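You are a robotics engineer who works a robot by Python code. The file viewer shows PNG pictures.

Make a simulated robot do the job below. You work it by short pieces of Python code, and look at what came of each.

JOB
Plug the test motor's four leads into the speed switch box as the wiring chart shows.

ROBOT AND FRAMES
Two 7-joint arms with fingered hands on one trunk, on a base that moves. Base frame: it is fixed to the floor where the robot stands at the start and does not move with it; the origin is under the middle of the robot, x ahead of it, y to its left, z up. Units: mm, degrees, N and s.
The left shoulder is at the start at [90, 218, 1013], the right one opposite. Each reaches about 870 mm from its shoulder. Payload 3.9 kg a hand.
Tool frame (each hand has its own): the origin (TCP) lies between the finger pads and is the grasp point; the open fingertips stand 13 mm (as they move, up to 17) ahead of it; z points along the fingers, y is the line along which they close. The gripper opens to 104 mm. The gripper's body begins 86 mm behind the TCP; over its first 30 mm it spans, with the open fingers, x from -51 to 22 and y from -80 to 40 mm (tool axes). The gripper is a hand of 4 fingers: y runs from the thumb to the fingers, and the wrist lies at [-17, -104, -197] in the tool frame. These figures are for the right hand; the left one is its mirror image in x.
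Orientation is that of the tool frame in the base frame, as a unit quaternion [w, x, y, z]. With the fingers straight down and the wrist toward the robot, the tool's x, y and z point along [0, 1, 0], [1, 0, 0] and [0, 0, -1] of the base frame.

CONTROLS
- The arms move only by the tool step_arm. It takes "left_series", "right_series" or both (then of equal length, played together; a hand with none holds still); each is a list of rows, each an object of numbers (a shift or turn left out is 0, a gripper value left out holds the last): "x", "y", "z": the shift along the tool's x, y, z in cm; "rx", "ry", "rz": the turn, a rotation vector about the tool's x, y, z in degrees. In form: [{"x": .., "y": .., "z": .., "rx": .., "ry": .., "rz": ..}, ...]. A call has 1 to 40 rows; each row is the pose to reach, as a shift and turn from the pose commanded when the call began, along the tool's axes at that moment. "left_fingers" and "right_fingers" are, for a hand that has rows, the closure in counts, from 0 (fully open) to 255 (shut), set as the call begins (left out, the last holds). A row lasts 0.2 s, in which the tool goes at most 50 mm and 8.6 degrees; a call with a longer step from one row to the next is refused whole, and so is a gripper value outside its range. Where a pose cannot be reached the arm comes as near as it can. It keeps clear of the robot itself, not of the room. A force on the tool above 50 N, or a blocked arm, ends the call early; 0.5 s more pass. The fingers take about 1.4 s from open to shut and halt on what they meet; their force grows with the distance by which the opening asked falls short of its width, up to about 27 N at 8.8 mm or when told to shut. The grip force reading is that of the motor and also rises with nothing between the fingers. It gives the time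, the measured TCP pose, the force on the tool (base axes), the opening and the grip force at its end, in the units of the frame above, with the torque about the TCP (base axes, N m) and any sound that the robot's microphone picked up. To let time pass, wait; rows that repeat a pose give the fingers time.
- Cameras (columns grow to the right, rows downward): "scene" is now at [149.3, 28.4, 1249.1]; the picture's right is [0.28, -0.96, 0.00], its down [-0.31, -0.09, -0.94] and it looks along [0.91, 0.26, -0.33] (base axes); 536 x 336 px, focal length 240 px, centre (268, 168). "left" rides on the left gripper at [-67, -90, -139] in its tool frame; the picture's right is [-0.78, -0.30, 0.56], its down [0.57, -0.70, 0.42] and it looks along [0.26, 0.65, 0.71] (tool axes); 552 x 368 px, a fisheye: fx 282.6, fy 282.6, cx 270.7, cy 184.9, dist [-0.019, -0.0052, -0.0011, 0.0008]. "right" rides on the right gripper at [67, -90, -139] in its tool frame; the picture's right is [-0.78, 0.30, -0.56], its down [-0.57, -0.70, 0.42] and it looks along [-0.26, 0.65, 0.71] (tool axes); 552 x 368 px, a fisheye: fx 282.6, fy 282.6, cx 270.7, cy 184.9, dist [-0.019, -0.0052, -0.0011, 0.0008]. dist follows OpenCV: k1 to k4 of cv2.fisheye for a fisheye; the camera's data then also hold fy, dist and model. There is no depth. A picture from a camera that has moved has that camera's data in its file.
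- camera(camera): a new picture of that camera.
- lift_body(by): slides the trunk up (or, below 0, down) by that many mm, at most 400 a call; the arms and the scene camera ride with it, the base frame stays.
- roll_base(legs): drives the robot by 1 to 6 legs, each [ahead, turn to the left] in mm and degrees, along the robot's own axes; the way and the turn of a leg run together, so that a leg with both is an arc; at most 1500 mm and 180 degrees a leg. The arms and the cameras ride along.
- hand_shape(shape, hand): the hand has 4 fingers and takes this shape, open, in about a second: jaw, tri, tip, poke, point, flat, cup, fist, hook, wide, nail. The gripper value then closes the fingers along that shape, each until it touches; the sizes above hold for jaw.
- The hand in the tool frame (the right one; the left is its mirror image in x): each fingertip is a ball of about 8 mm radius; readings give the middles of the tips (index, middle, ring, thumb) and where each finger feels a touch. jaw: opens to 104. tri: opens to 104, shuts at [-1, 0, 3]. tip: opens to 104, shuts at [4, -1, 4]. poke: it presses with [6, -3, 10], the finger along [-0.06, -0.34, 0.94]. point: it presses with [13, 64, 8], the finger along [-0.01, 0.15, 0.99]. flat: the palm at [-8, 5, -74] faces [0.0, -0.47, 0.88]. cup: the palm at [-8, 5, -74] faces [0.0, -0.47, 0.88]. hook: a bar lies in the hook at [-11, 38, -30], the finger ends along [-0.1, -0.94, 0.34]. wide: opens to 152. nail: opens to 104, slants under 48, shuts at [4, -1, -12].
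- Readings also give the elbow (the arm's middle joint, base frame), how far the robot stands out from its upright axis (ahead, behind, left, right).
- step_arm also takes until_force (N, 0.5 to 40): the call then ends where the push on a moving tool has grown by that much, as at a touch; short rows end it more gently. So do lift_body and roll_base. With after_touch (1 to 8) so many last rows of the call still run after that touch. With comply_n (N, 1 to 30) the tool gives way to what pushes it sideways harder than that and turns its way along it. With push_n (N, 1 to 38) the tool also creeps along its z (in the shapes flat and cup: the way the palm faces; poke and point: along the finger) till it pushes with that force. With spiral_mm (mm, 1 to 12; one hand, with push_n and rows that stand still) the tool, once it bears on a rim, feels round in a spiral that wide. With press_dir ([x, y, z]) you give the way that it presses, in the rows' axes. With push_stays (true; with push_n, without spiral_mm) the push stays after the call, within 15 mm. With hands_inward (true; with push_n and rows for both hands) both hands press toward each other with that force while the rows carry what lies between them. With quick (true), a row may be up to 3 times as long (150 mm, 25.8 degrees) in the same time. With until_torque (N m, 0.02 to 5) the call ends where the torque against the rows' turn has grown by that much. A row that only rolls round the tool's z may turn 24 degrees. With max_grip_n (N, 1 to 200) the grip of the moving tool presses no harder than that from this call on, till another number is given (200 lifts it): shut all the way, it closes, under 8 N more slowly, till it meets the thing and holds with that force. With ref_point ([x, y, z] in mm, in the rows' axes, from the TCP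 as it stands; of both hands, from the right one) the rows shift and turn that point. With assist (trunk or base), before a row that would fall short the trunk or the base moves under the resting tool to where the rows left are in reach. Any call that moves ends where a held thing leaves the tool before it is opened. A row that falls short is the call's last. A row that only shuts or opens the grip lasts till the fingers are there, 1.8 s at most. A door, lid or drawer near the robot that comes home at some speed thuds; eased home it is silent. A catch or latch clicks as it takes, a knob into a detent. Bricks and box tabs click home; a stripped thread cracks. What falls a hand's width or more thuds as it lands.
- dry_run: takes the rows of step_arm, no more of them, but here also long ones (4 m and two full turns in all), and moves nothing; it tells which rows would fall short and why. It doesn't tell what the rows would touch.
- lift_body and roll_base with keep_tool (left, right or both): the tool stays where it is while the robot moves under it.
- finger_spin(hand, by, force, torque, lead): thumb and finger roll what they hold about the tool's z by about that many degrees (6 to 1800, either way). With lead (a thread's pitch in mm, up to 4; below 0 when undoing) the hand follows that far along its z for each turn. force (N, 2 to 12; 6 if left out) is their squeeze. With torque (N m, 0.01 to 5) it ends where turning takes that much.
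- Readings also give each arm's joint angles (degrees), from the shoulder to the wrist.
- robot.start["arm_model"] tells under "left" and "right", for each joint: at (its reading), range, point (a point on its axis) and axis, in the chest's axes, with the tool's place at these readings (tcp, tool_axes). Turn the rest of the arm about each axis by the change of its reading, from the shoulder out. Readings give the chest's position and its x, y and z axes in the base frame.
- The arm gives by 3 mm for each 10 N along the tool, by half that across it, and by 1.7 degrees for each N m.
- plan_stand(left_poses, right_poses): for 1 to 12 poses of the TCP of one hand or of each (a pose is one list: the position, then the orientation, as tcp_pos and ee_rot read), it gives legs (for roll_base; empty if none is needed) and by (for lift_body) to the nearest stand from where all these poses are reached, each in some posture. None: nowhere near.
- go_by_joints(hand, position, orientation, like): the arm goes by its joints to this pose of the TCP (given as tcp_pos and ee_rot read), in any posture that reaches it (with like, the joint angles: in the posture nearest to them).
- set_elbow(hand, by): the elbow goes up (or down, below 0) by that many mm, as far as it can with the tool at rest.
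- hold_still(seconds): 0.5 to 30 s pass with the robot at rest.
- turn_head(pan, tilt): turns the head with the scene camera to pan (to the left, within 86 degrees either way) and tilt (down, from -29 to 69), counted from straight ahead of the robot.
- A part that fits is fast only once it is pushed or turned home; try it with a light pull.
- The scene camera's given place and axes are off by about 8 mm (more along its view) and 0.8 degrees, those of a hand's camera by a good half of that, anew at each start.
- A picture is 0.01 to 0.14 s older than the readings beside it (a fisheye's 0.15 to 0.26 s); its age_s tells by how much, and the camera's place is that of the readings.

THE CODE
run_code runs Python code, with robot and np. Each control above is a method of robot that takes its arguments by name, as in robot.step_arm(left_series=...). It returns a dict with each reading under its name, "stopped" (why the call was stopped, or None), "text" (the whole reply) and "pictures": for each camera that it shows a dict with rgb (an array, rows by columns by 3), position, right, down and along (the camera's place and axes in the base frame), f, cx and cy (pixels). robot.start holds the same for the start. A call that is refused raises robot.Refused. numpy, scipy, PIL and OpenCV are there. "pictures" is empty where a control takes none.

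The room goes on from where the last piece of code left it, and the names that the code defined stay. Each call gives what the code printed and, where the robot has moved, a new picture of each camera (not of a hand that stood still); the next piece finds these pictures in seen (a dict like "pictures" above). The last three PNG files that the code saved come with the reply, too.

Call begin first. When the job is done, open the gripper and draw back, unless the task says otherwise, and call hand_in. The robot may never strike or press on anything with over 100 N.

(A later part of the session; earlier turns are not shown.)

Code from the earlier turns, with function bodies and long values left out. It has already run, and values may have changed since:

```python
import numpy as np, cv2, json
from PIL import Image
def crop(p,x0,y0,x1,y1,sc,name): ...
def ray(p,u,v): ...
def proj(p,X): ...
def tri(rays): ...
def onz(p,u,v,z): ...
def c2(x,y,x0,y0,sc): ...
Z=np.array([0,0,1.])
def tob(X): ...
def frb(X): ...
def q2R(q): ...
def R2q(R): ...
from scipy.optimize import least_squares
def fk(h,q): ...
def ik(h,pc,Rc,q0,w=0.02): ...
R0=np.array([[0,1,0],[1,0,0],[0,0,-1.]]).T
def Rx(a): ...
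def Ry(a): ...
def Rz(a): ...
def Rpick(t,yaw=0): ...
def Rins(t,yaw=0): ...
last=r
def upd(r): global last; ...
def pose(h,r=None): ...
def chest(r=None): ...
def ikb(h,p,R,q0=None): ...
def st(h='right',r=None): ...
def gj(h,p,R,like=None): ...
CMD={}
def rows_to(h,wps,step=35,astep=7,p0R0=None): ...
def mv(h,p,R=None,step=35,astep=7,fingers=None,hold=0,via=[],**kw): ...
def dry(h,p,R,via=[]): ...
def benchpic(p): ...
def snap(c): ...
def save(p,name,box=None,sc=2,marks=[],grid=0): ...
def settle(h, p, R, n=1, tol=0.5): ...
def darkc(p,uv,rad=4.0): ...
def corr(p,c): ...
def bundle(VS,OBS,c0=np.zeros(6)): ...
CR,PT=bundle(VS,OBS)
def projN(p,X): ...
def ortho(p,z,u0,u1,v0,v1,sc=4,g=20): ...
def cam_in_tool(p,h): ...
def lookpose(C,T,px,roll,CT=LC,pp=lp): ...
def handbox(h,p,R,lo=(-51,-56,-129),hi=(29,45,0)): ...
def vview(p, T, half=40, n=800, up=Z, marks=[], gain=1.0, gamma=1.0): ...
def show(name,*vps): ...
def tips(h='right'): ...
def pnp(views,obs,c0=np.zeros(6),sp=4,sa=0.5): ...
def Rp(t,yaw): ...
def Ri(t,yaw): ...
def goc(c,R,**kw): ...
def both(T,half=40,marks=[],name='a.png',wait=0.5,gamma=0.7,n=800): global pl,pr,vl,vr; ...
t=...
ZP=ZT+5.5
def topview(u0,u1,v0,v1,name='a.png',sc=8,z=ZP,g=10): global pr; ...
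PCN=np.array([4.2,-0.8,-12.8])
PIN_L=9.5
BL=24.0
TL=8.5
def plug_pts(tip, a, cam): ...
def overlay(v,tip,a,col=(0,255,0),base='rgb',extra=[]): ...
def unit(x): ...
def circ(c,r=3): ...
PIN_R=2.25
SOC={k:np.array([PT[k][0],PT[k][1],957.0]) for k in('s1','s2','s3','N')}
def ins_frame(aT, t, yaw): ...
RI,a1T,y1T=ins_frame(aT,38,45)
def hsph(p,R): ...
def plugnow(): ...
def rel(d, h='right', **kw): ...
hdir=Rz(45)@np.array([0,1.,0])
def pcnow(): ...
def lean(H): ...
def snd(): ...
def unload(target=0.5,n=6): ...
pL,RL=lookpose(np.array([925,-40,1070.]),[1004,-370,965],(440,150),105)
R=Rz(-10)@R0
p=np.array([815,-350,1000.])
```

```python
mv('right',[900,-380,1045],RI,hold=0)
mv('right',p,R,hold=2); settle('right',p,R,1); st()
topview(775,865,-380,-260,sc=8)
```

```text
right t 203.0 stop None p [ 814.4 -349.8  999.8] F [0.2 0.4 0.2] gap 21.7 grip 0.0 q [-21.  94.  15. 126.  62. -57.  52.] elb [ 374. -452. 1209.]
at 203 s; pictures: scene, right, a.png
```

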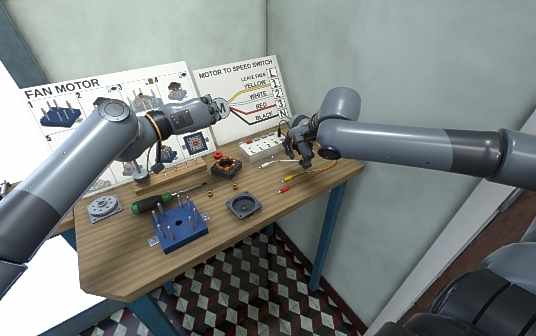

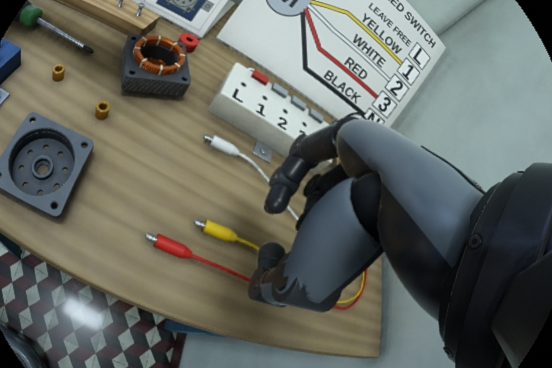

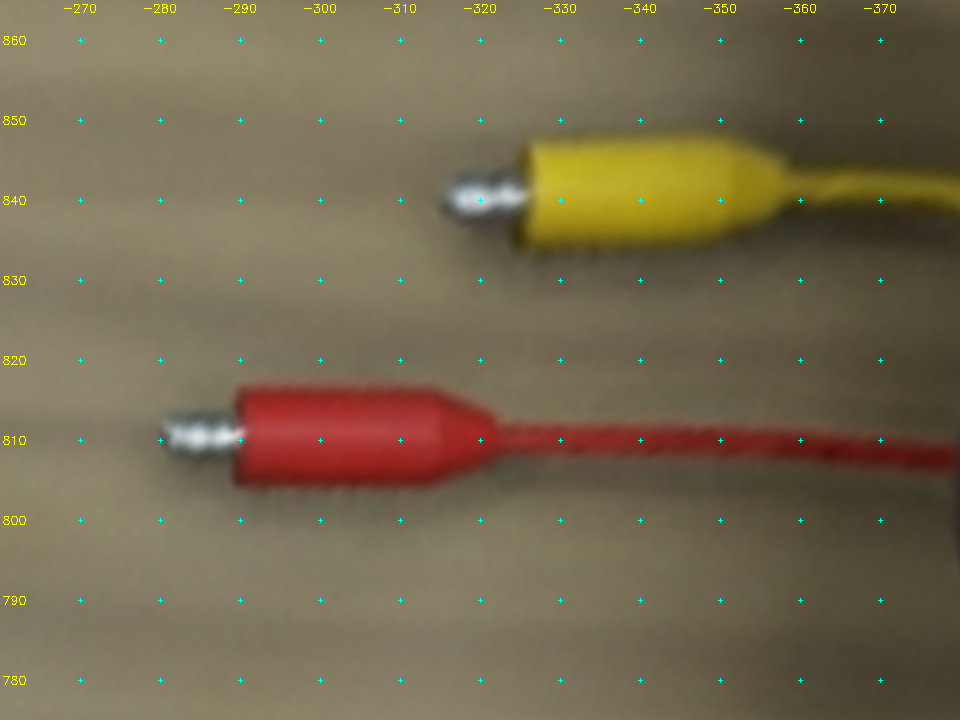

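```python
def pick_down(c,yaw):
    R=Rz(yaw)@R0; p=np.array([c[0],c[1],945.])-R@PCN
    mv('right',p,R,fingers=203,hold=2); settle('right',p,R,2); st()
    mv('right',p-[0,0,10],R,hold=2); settle('right',p-[0,0,10],R,1,tol=0.9); st()
    rel([0,0,-10],step=1.0,hold=0,until_force=2.5); st(); print(tips()[[0,3]])
    upd(robot.hold_still(seconds=0.5))
    global pr,vr
    pr=snap('right'); vr=vview(corr(pr,CR),[c[0],c[1],ZP],35,800,marks=list(tips()[[0,3]]),gamma=0.7)
    Image.fromarray(np.hstack([vr['img'],ortho(corr(pr,CR),ZP+1,c[0]-40,c[0]+40,c[1]-40,c[1]+40,10,10)])).save('a.png')
pick_down([810.4,-304.5],-10)
```

```text
right t 205.7 stop None p [ 811.5 -311.1  932.4] F [ 1.2 -0.1 -0.1] gap 21.7 grip 0.1 q [ -7.  94. -12. 130.  46. -52.  66.] elb [ 395. -454. 1202.]
right t 207.1 stop None p [ 811.3 -308.9  922.7] F [-0.  -0.2  0.6] gap 21.7 grip 0.0 q [ -6.  93. -15. 129.  44. -52.  65.] elb [ 391. -454. 1195.]
STOPPED stopped in row 8 (right hand): the force on the tool changed by as much as was asked; the commanded pose now lies on the row's line, as far along as the tool got
right t 209.2 stop stopped in row 8 (right hand): the force on the tool changed by as much as was asked; the commanded pose now lies on the row's line, as far along as the tool got p [ 811.2 -309.1  915.7] F [0.3 0.3 1. ] gap 21.7 grip 0.0 q [ -5.  92. -16. 128.  43. -52.  65.] elb [ 394. -452. 1186.]
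    right_touch [None, None, None, [5.5, -14.3, -3.9]]
[[ 829.4 -303.2  928.4]
 [ 791.4 -305.9  928.9]]
at 210 s; pictures: scene, right, a.png
```

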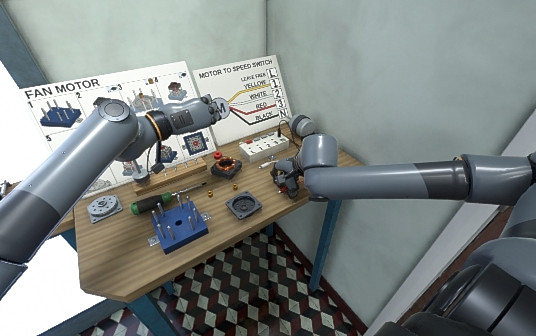

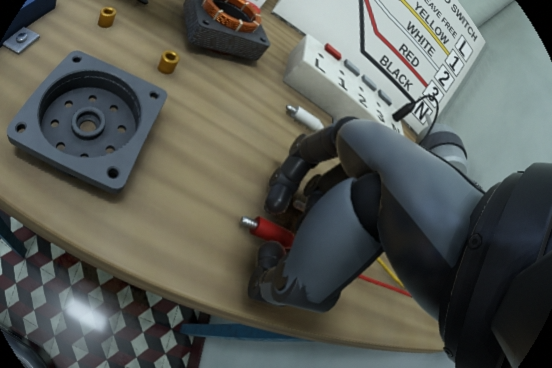

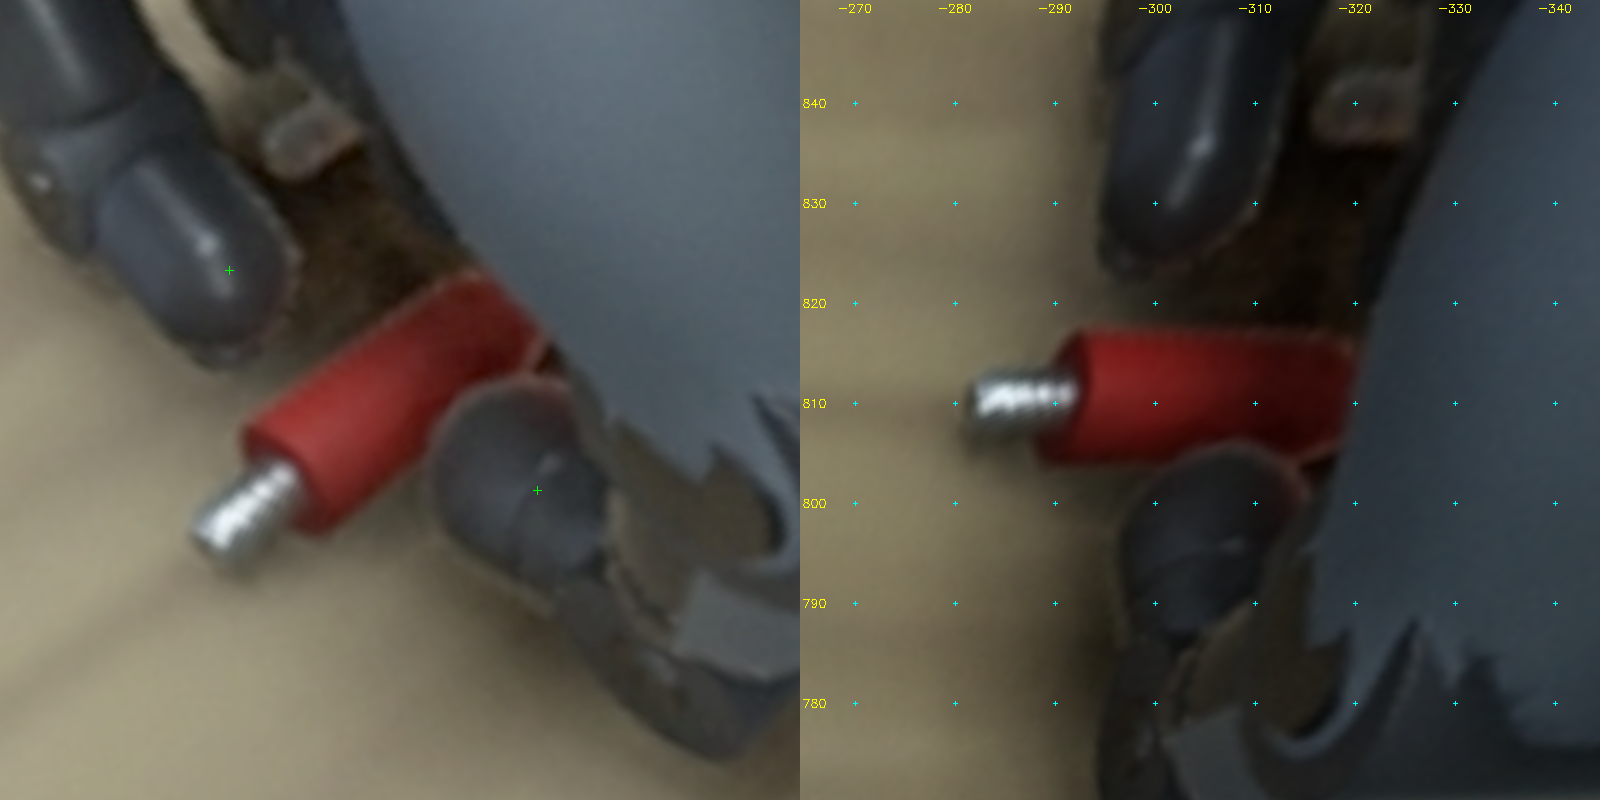

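```python
def pick_close():
    upd(robot.step_arm(right_series=[{}]*8,right_fingers=255,max_grip_n=5,push_n=3)); st()
    r=rel([0,-2,18],step=4,hold=1); st()
    if r['stopped'] or r['right_finger_gap']<2: return False
    upd(robot.step_arm(right_series=[{}]*4,right_fingers=255,max_grip_n=11)); st()
    return last['right_finger_gap']>2
ok=pick_close(); print(ok)
if ok:
    R=Rz(-5)@Rx(-15)@R0; c=np.array([870,-340,1010.]); p=c-R@PCN
    p0,R0_=pose('right')
    mv('right',p,R,via=[(p0+[0,-10,35],R0_)],step=14,astep=4,hold=1); st(); print(last['right_fingertips'])
    both(c,35,name='a.png'); st()
    show('a.png',overlay(vr,*plugnow()),overlay(vl,*plugnow()))
```

```text
right t 211.9 stop None p [ 812.1 -308.8  914.2] F [ 0.1 -0.2  3.2] gap 7.1 grip 5.4 q [ -4.  91. -17. 128.  43. -52.  64.] elb [ 395. -451. 1184.]
    right_touch [[6.6, 4.7, -10.2], None, None, [1.3, -9.5, -10.8]]
right t 213.3 stop None p [ 813.2 -310.3  932. ] F [ 0.5  0.3 -0.4] gap 6.6 grip 5.1 q [ -6.  94. -13. 129.  47. -52.  64.] elb [ 393. -450. 1200.]
    right_touch [[5.9, 3.0, -10.7], None, None, [2.2, -8.2, -10.9]]
right t 214.1 stop None p [ 813.4 -310.6  931.8] F [-0.  -0.2 -0.3] gap 4.3 grip 10.6 q [ -6.  94. -13. 129.  47. -52.  64.] elb [ 393. -450. 1200.]
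    right_touch [[6.3, 2.9, -9.9], None, None, [1.0, -7.7, -11.3]]
True
right t 216.3 stop None p [ 869.6 -345.8  998.5] F [-0.4  0.7  0.5] gap 4.4 grip 10.9 q [ 22.  88. -26. 120.  50. -69.  46.] elb [ 447. -445. 1185.]
    right_touch [[5.7, 2.2, -9.8], None, None, [0.3, -7.3, -10.5]]
[[7.9, 8.5, -12.3], [-10.5, -1.5, -56.7], [-30.9, -5.8, -64.2], [-1.6, -12.0, -13.3]]
right t 216.8 stop None p [ 869.3 -345.8  998.4] F [ 0.2 -0.2 -0.2] gap 4.4 grip 11.2 q [ 22.  88. -26. 120.  49. -68.  46.] elb [ 449. -445. 1185.]
    right_touch [[6.0, 2.8, -9.9], None, None, [1.2, -6.9, -11.4]]
at 217 s; pictures: scene, right, a.png
```

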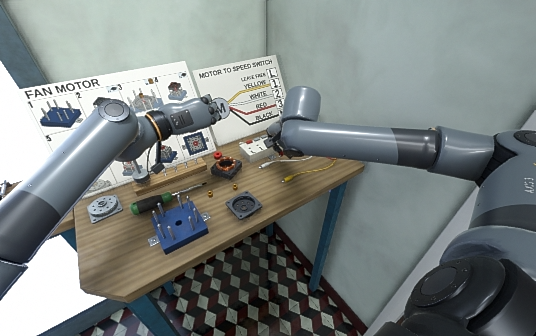

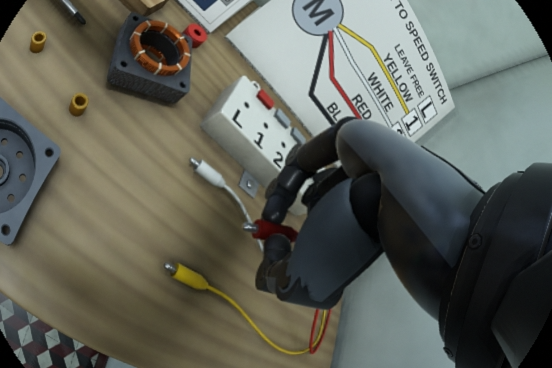

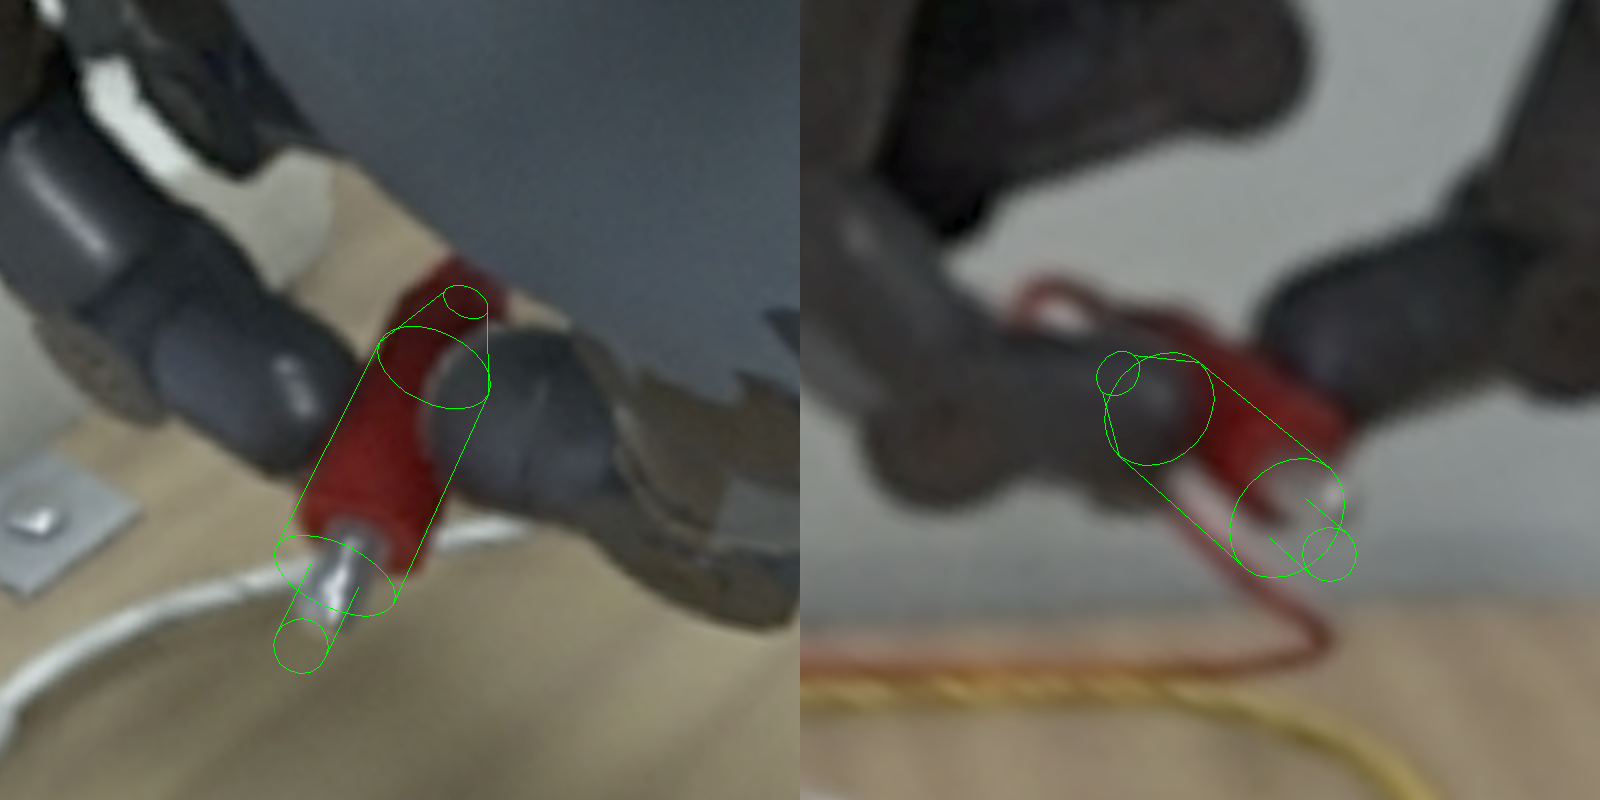

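```python
def fit_right(v,sph,face,end=None):
    # plug pose in the tool frame from the right camera and the finger touches
    p,R=pr['tcp']; t=[np.array(x) for x in last['right_touch'] if x is not None]; mid=np.mean(t,0)+np.array([0.3,1.0,0.3])
    def f(x):
        S=x[:3]; a=unit([1,x[3],x[4]]); r_=[(proj(v,p+R@S)-sph)/5,(proj(v,p+R@(S-a*(PIN_L-PIN_R)))-face)/5]
        if end is not None: r_.append((proj(v,p+R@(S-a*(PIN_L-PIN_R+BL+TL)))-end)/8)
        d=mid-S; r_.append((d-a*(d@a))/0.8); r_.append([(x[3]+0.4)/0.1,x[4]/0.08]); return np.concatenate(r_)
    o=least_squares(f,[24,-9,-10,-0.4,0]); a=unit([1,o.x[3],o.x[4]]); print('sph',o.x[:3],'a',a.round(2).tolist(),'L',((o.x[:3]-mid)@a).round(1),'res',o.fun.round(1))
    return o.x[:3],a
sphT,aT=fit_right(vr,(326,606),(358,540),(478,280)); tipT=sphT+aT*PIN_R
YAW=17; TT=35
RI,a1T,y1T=ins_frame(aT,TT,YAW); hdir=Rz(YAW)@np.array([0,1.,0]); ydir=np.cross(hdir,Z)
K='s3'; H=SOC[K].copy()
pN=H-RI@sphT
print([ (c-H).round().astype(int).tolist() for c,r_ in hsph(pN,RI)])
print(ikb('right',pN,RI))
mv('right',pN+hdir*40+[-30,0,50],RI,step=15,astep=5); st()
mv('right',pN+[0,0,18],RI,via=[(pN+hdir*15+[0,0,28],RI)],step=12,hold=2); settle('right',pN+[0,0,18],RI,1); st()
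def look(T,half=32,wait=0.5,model=None):
    both(T,half,wait=wait); ex=[circ(SOC[k]) for k in SOC]; m=model or plugnow()
    show('a.png',overlay(vr,*m,extra=ex),overlay(vl,*m,extra=ex))
look(H+[0,0,18],36)
```

```text
sph [ 21.6  -8.9 -11.6] a [0.91, -0.4, -0.07] L 19.4 res [-0.   0.2 -0.2 -0.   0.1 -0.5  0.   0.1 -0.2 -0.4 -1. ]
[[13, -6, 17], [28, 0, 24], [38, 18, 37], [17, 53, 56], [-9, -11, 16], [-33, -8, 12], [-49, 23, 23], [-44, 66, 51], [23, 3, 51], [15, -8, 69], [-16, -6, 57], [0, 24, 93], [-59, 45, 90], [-96, 125, 3], [-145, 123, 93]]
(array([ 34.4,  60. , -47. ,  83.5, -14.8, -61.5,  45.1]), np.float64(0.007570412571800727), np.float64(53.456608180479776), array([ 531.4, -387.6, 1077.1]))
right t 219.4 stop None p [ 965.8 -381.  1021.7] F [-0.1  0.1  0.6] gap 4.4 grip 11.5 q [ 36.  70. -50. 102.  -8. -74.  45.] elb [ 516. -412. 1120.]
    right_touch [[6.5, 3.5, -9.9], None, None, [2.1, -6.7, -10.6]]
right t 221.9 stop None p [1009.8 -420.9  988.9] F [-0.3 -0.  -0.3] gap 4.4 grip 11.5 q [ 39.  65. -53.  86. -10. -62.  48.] elb [ 538. -398. 1106.]
    right_touch [[5.8, 2.6, -10.1], None, None, [2.1, -6.6, -11.2]]
at 222 s; pictures: scene, right, a.png
```

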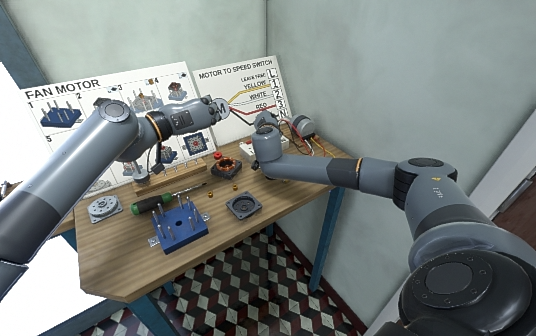

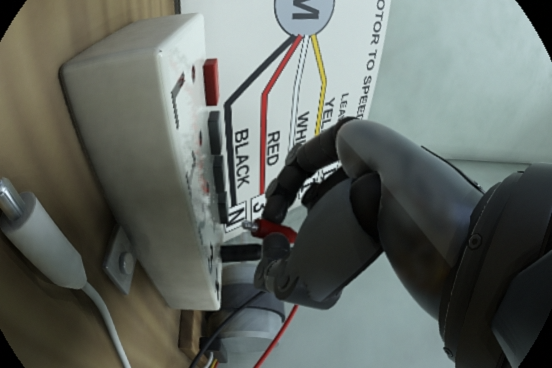

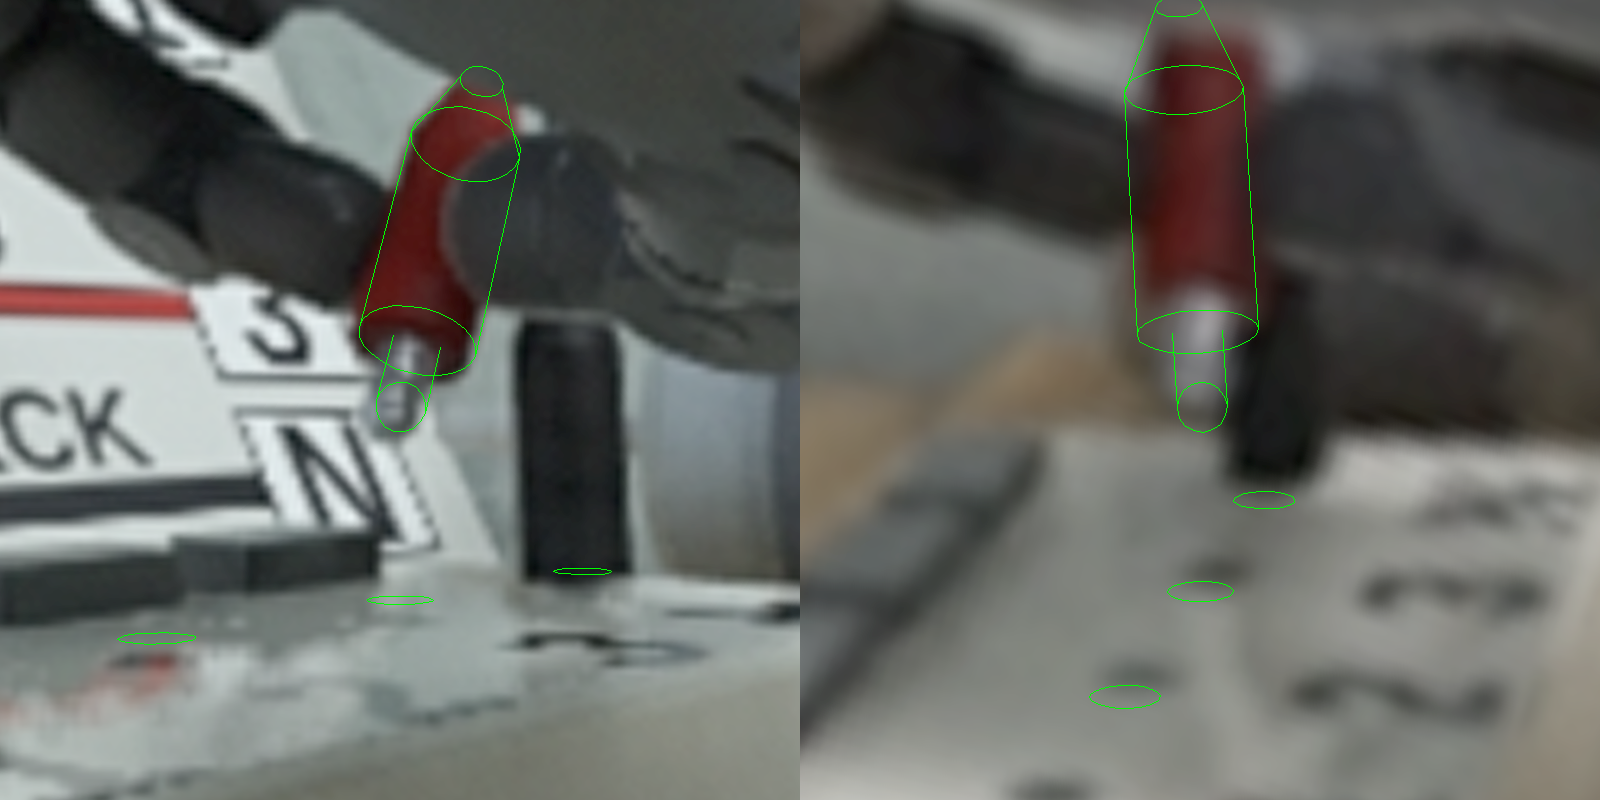

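```python
def pin_rel(pinr,offr,pinl,offl):
    # offsets: where the fixed marks are seen minus where they are drawn
    r1=ray(vr,*(np.array(pinr)-offr)); r2=ray(vl,*(np.array(pinl)-offl))
    p,R=pose('right'); S0=p+R@sphT
    def f(X): return np.r_[np.cross(X-r1[0],r1[1])/0.4,np.cross(X-r2[0],r2[1])/0.6,(X-S0)/1.8]
    X=least_squares(f,S0).x; d=X-H; print('pin rel. to mouth: h %.1f y %.1f z %.1f'%(d@hdir,d@ydir,d[2]),'model',S0-H,'pure',tri([r1,r2])[0]-H); return d
d=pin_rel((396,407),(-10,6),(400,385),(13,-19))
rel(-d-hdir*0.5+[0,0,6],step=6,hold=2); st()
look(H+[0,0,12],25)
```

```text
pin rel. to mouth: h -1.6 y 0.4 z 17.7 model [-0.2  0.2 17.4] pure [ 1.5 -2.3 17.4]
right t 223.3 stop None p [1009.  -420.1  976. ] F [ 0.2  0.4 -0.3] gap 4.4 grip 10.7 q [ 38.  64. -53.  85. -12. -62.  49.] elb [ 537. -394. 1101.]
    right_touch [[6.1, 3.6, -9.9], None, None, [1.8, -7.9, -10.8]]
at 224 s; pictures: scene, right, a.png
```

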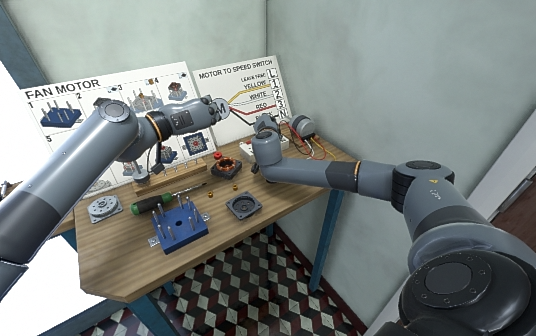

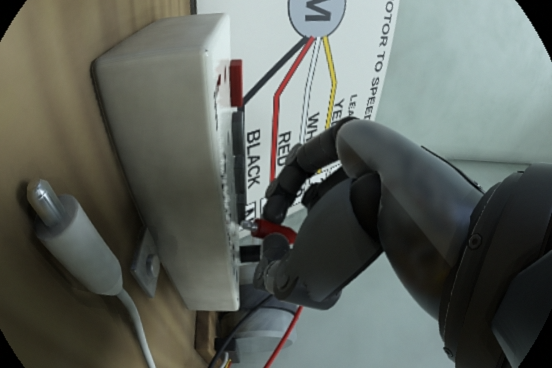

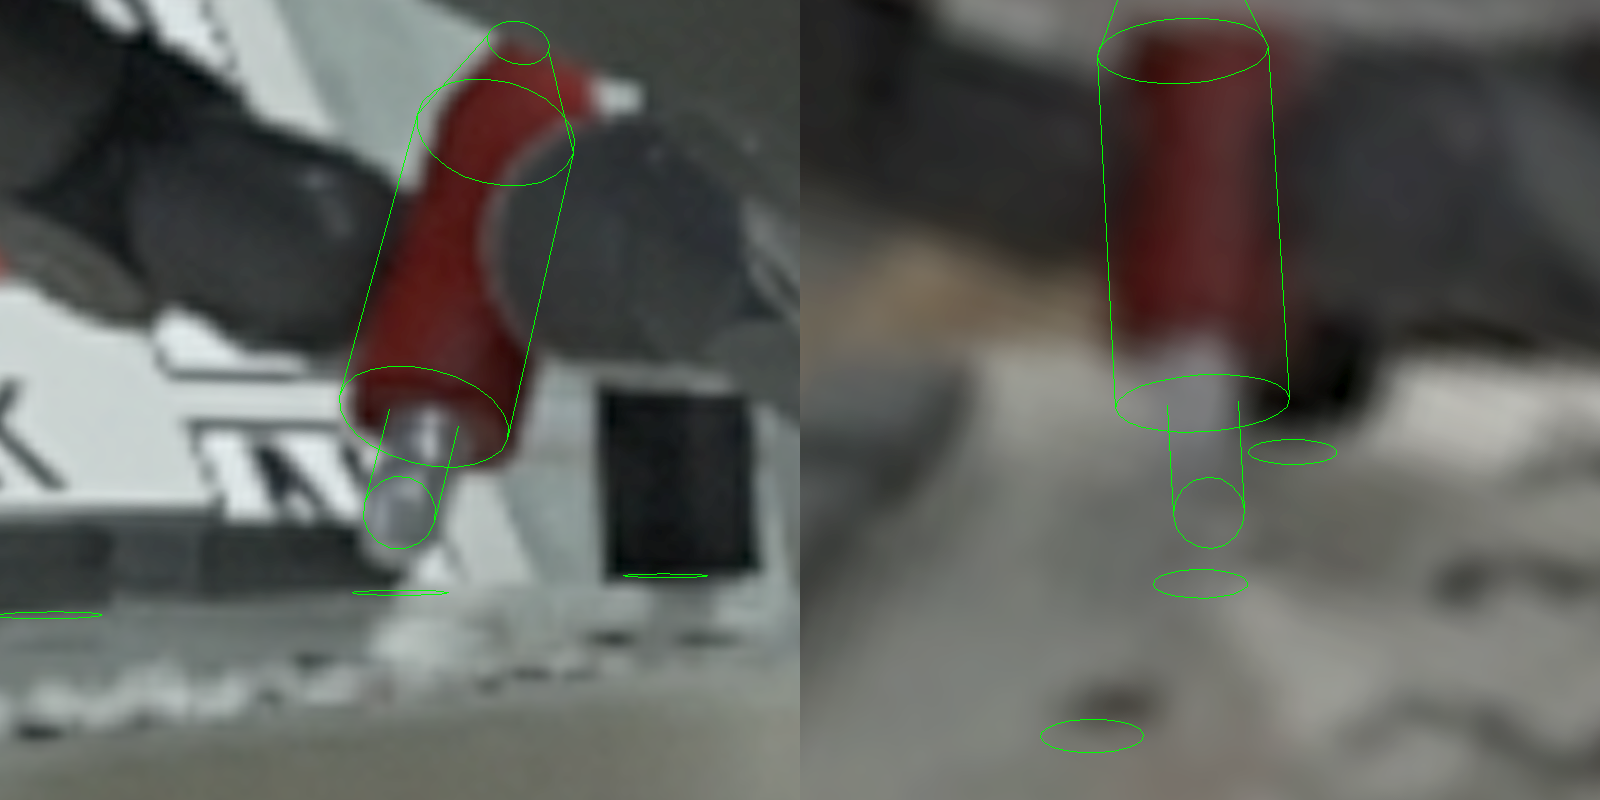

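```python
d=pin_rel((398,528),(19,17),(400,480),(22,-30))
rel(-ydir*(d@ydir)-hdir*(d@hdir+0.5)*0.7,step=3,hold=1); st()
rel([0,0,-8],step=0.7,hold=0,until_force=1.8); st(); lean(H)
look(H+[0,0,12],25); st()
```

```text
pin rel. to mouth: h 0.7 y 1.2 z 5.1 model [-0.8  1.   5. ] pure [1.2 0.6 5. ]
right t 224.5 stop None p [1009.2 -423.   977.7] F [-0.4  0.5  0.3] gap 4.8 grip 10.7 q [ 38.  64. -53.  85. -12. -62.  49.] elb [ 534. -397. 1102.]
    right_touch [[5.3, 3.4, -10.3], None, None, [1.7, -8.6, -11.6]]
STOPPED stopped in row 12 (right hand): the force on the tool changed by as much as was asked; the commanded pose now lies on the row's line, as far along as the tool got
right t 227.4 stop stopped in row 12 (right hand): the force on the tool changed by as much as was asked; the commanded pose now lies on the row's line, as far along as the tool got p [1007.9 -421.3  972.5] F [-1.   0.3  1.4] gap 5.2 grip 11.2 q [ 37.  64. -53.  85. -12. -62.  49.] elb [ 535. -392. 1099.]
    right_touch [[5.0, 2.9, -8.4], None, None, [2.5, -8.1, -11.8]]
pinch rel. to mouth: h -10.6 y -3.1 z 16.9  L 20.2 tilt 32.2
right t 227.9 stop None p [1008.  -421.3  972.5] F [-0.6 -0.2  1.3] gap 5.2 grip 10.4 q [ 37.  64. -53.  85. -12. -62.  49.] elb [ 535. -392. 1099.]
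    right_touch [[5.3, 3.2, -8.9], None, None, [1.7, -7.9, -12.0]]
at 228 s; pictures: scene, right, a.png
```

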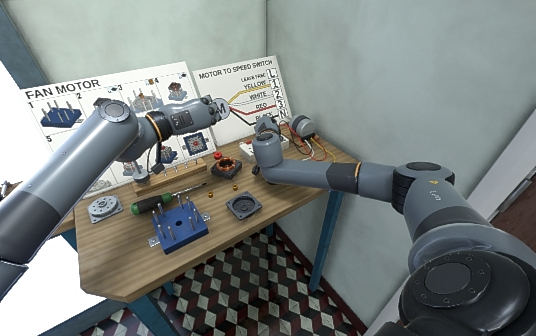

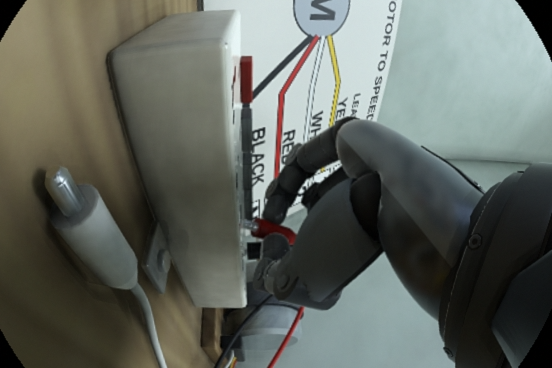

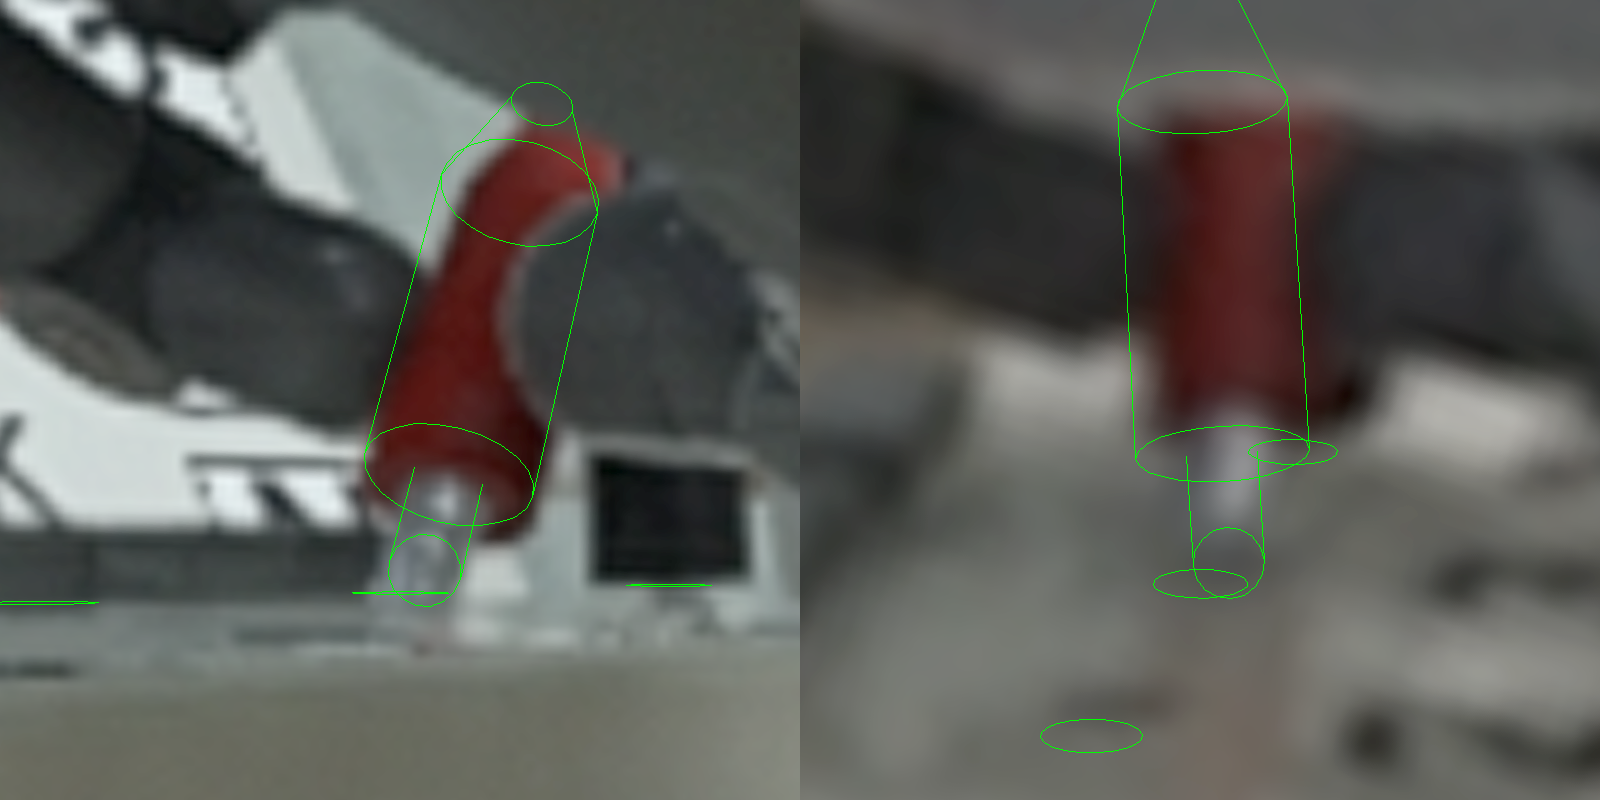

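```python
def fhy():
    f=tob(last.get('right_mean force',last['right_ft_force'])); print('   F h %.1f y %.1f z %.1f'%(f@hdir,f@ydir,f[2])); return f
rel(hdir*5+ydir*1.0+[0,0,1.0],step=1.2,hold=2,until_force=5); st(); lean(H); f=fhy()
if f@hdir<-1.0:
    rel(hdir*4.5+ydir*0.7+[0,0,1.0],step=1.2,hold=2,until_force=4); st(); lean(H); fhy()
look(H+[0,0,12],25,wait=0,model=(H-Z*2.5,-Z))
```

```text
right t 229.4 stop None p [1007.2 -417.9  973.4] F [-0.3 -1.8  1.7] gap 4.7 grip 11.3 q [ 38.  64. -53.  85. -12. -62.  49.] elb [ 535. -396. 1097.]
    right_touch [[4.9, 3.5, -9.9], None, None, [2.2, -8.2, -11.0]]
pinch rel. to mouth: h -7.0 y -2.7 z 18.2  L 19.7 tilt 21.1
   F h -1.6 y -0.8 z 1.7
right t 230.8 stop None p [1007.1 -413.3  974.3] F [-0.9 -3.1  1.9] gap 4.8 grip 10.9 q [ 38.  63. -53.  86. -12. -63.  49.] elb [ 536. -393. 1096.]
    right_touch [[4.9, 2.1, -9.1], None, None, [1.6, -7.7, -9.3]]
pinch rel. to mouth: h -3.8 y -1.9 z 18.5  L 19.0 tilt 11.5
   F h -2.7 y -1.7 z 1.9
at 231 s; pictures: scene, right, a.png
```

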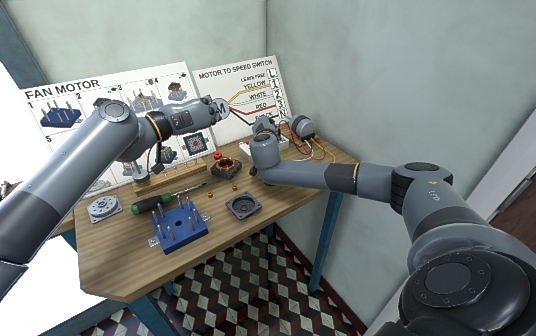

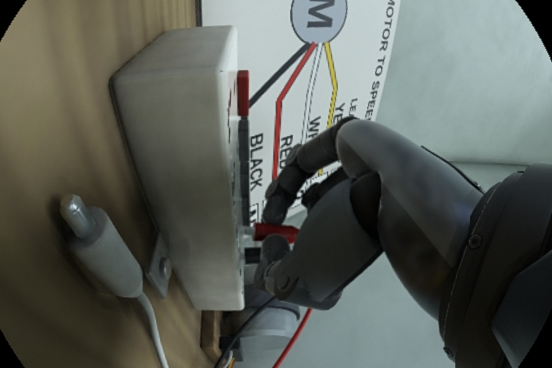

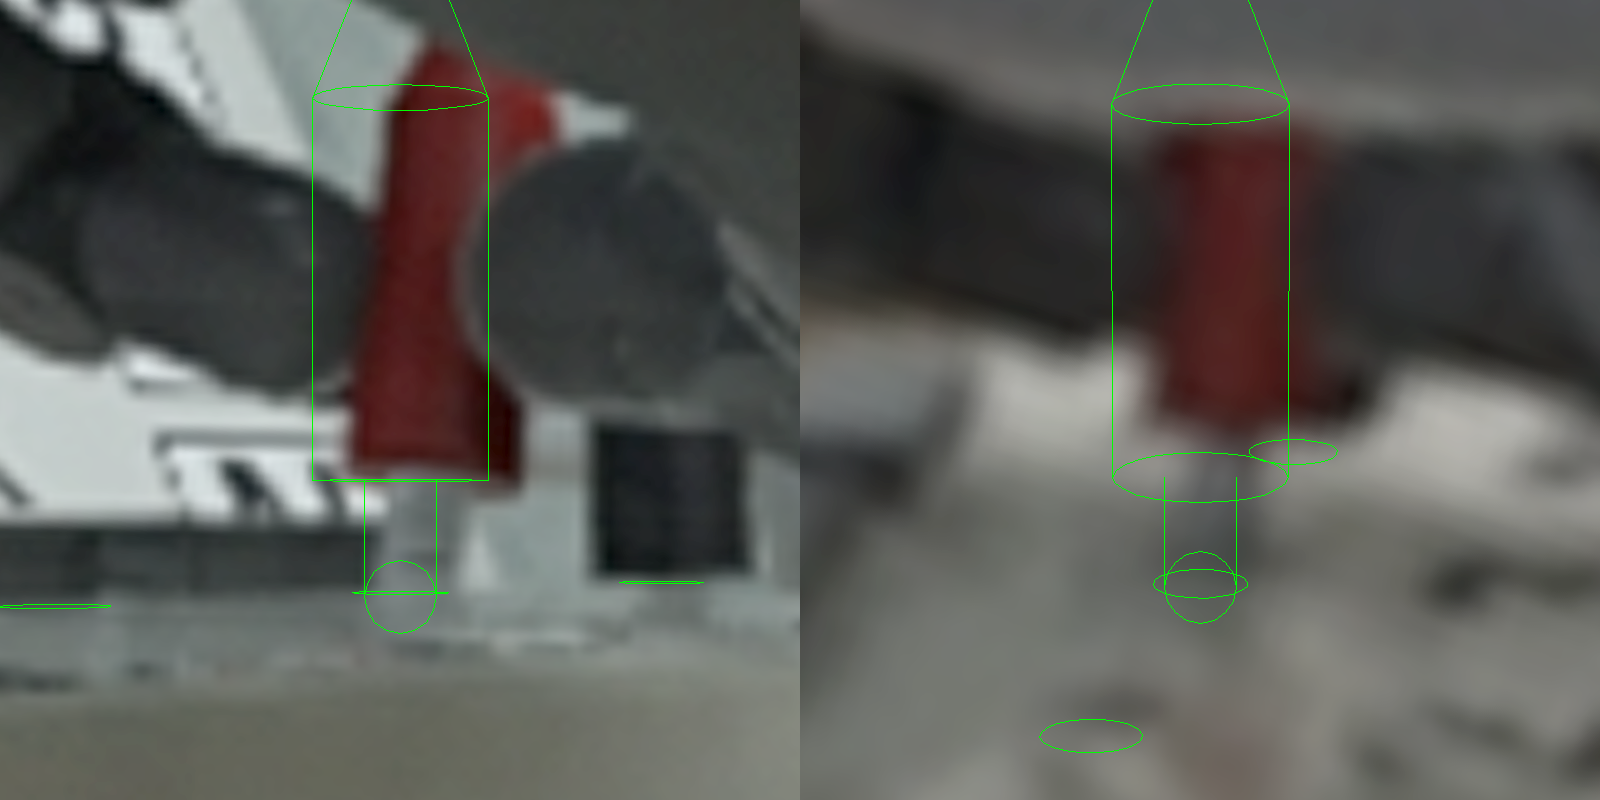

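```python
rel(hdir*4.8+ydir*0.8+[0,0,-0.5],step=1.2,hold=2,until_force=4); st(); lean(H); fhy()
look(H+[0,0,12],25,wait=0,model=(H-Z*2.5,-Z)); Image.open('a.png').save('b.png')
rel([0,0,-7],step=1.0,hold=2,until_force=5); st(); lean(H); fhy(); snd()
look(H+[0,0,12],25,wait=0.5,model=(H-Z*5.5,-Z))
```

```text
right t 232.4 stop None p [1006.5 -407.6  973.7] F [-0.7 -3.   1.4] gap 4.7 grip 11.3 q [ 38.  63. -53.  86. -12. -64.  49.] elb [ 535. -392. 1095.]
    right_touch [[4.9, 2.4, -9.7], None, None, [1.9, -8.5, -8.0]]
pinch rel. to mouth: h 1.8 y -0.9 z 17.5  L 17.6 tilt -5.7
   F h -2.7 y -1.5 z 1.4
right t 234.4 stop None p [1006.4 -408.2  970.7] F [-0.6 -2.1  6.2] gap 4.3 grip 10.9 q [ 37.  63. -53.  86. -13. -64.  49.] elb [ 534. -391. 1092.]
    right_touch [[4.4, 2.9, -9.4], None, None, [2.6, -8.3, -6.6]]
pinch rel. to mouth: h 0.4 y -0.9 z 14.1  L 14.1 tilt -1.7
   F h -1.9 y -1.2 z 6.2
at 235 s; pictures: scene, right, b.png, a.png
```

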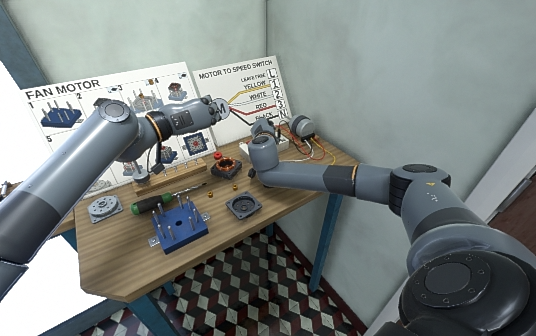

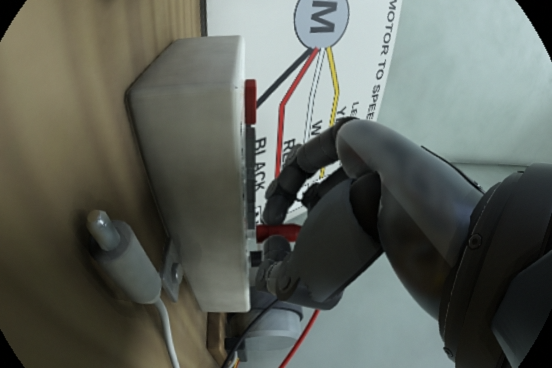

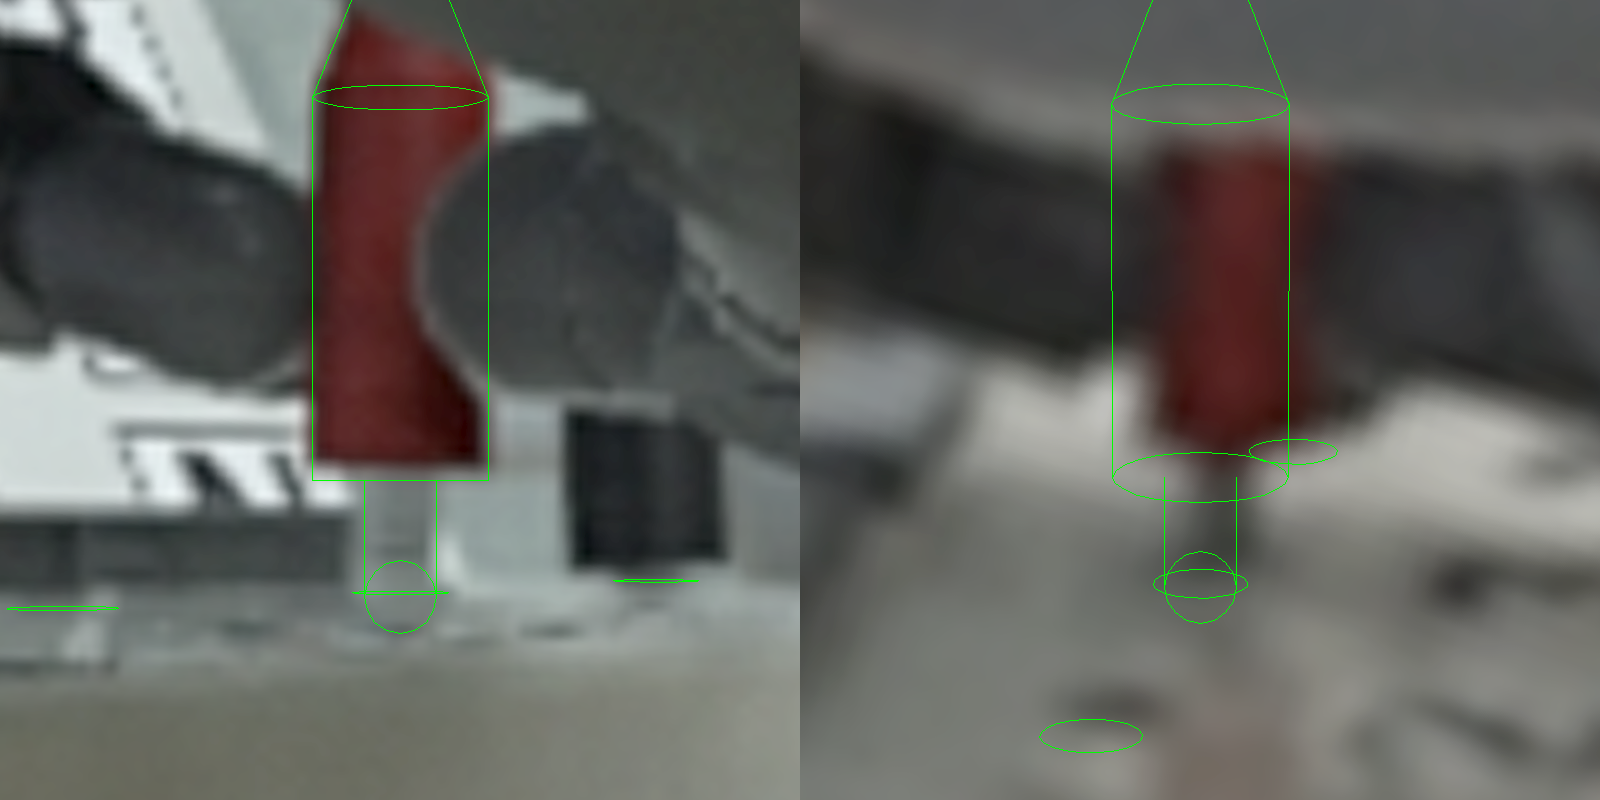

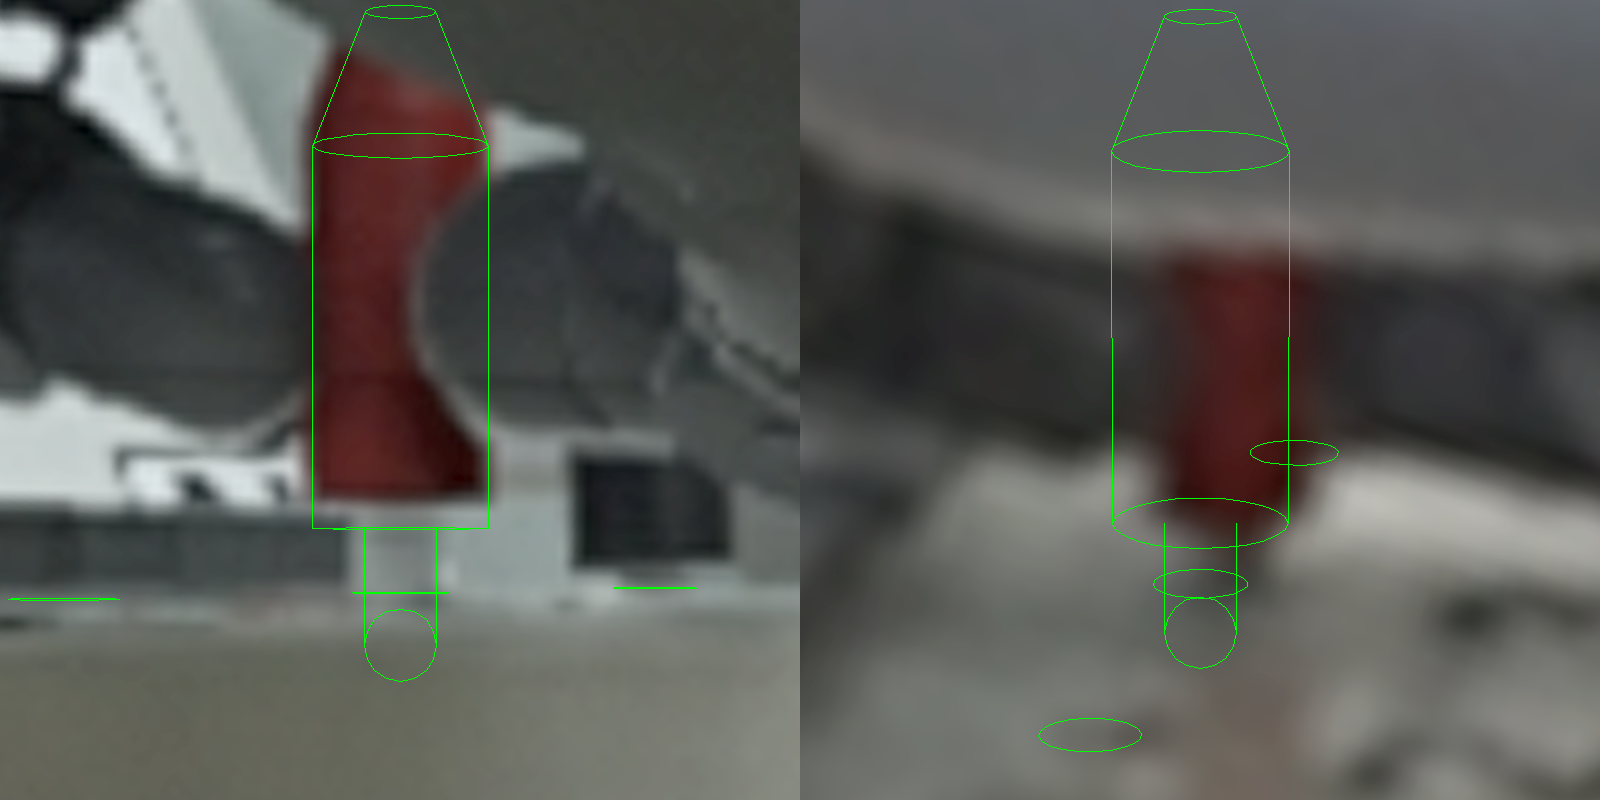

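```python
rel(-hdir*0.8-ydir*0.4+[0,0,-4],step=1.0,hold=2); st(); fhy(); snd()
look(H+[0,0,12],25,wait=0.3,model=(H-Z*5.5,-Z)); Image.open('a.png').save('b.png')
unload(1.5); fhy()
upd(robot.step_arm(right_series=[{}]*5,right_fingers=207)); st()
rel([0,0,8],step=4,hold=2); st()
both(H+[0,0,15],32,name='a.png',wait=0.5,marks=list(tips()[[0,3]])+[H+[0,0,22]]); st(); t=tips()[[0,3]]-H; print(t@hdir,t@ydir,t[:,2])
```

```text
right t 236.4 stop None p [1006.6 -409.8  969. ] F [-1.9 -2.3  9.2] gap 4.8 grip 11.1 q [ 37.  62. -53.  85. -14. -63.  49.] elb [ 535. -391. 1089.]
    right_touch [[4.8, 2.2, -9.4], None, None, [2.4, -8.4, -7.1]]
   F h -1.6 y -2.4 z 9.2
Traceback (most recent call last):
  File "code51", line 3, in <module>
    look(H+[0,0,12],25,wait=0.3,model=(H-Z*5.5,-Z)); Image.open('a.png').save('b.png')
    ~~~~^^^^^^^^^^^^^^^^^^^^^^^^^^^^^^^^^^^^^^^^^^^
  File "code46", line 21, in look
    both(T,half,wait=wait); ex=[circ(SOC[k]) for k in SOC]; m=model or plugnow()
    ~~~~^^^^^^^^^^^^^^^^^^
  File "code18", line 16, in both
    if wait: upd(robot.hold_still(seconds=wait))
                 ~~~~~~~~~~~~~~~~^^^^^^^^^^^^^^
Refused: 0.3 is not a number from 0.5 to 30
at 236 s; pictures: scene
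```

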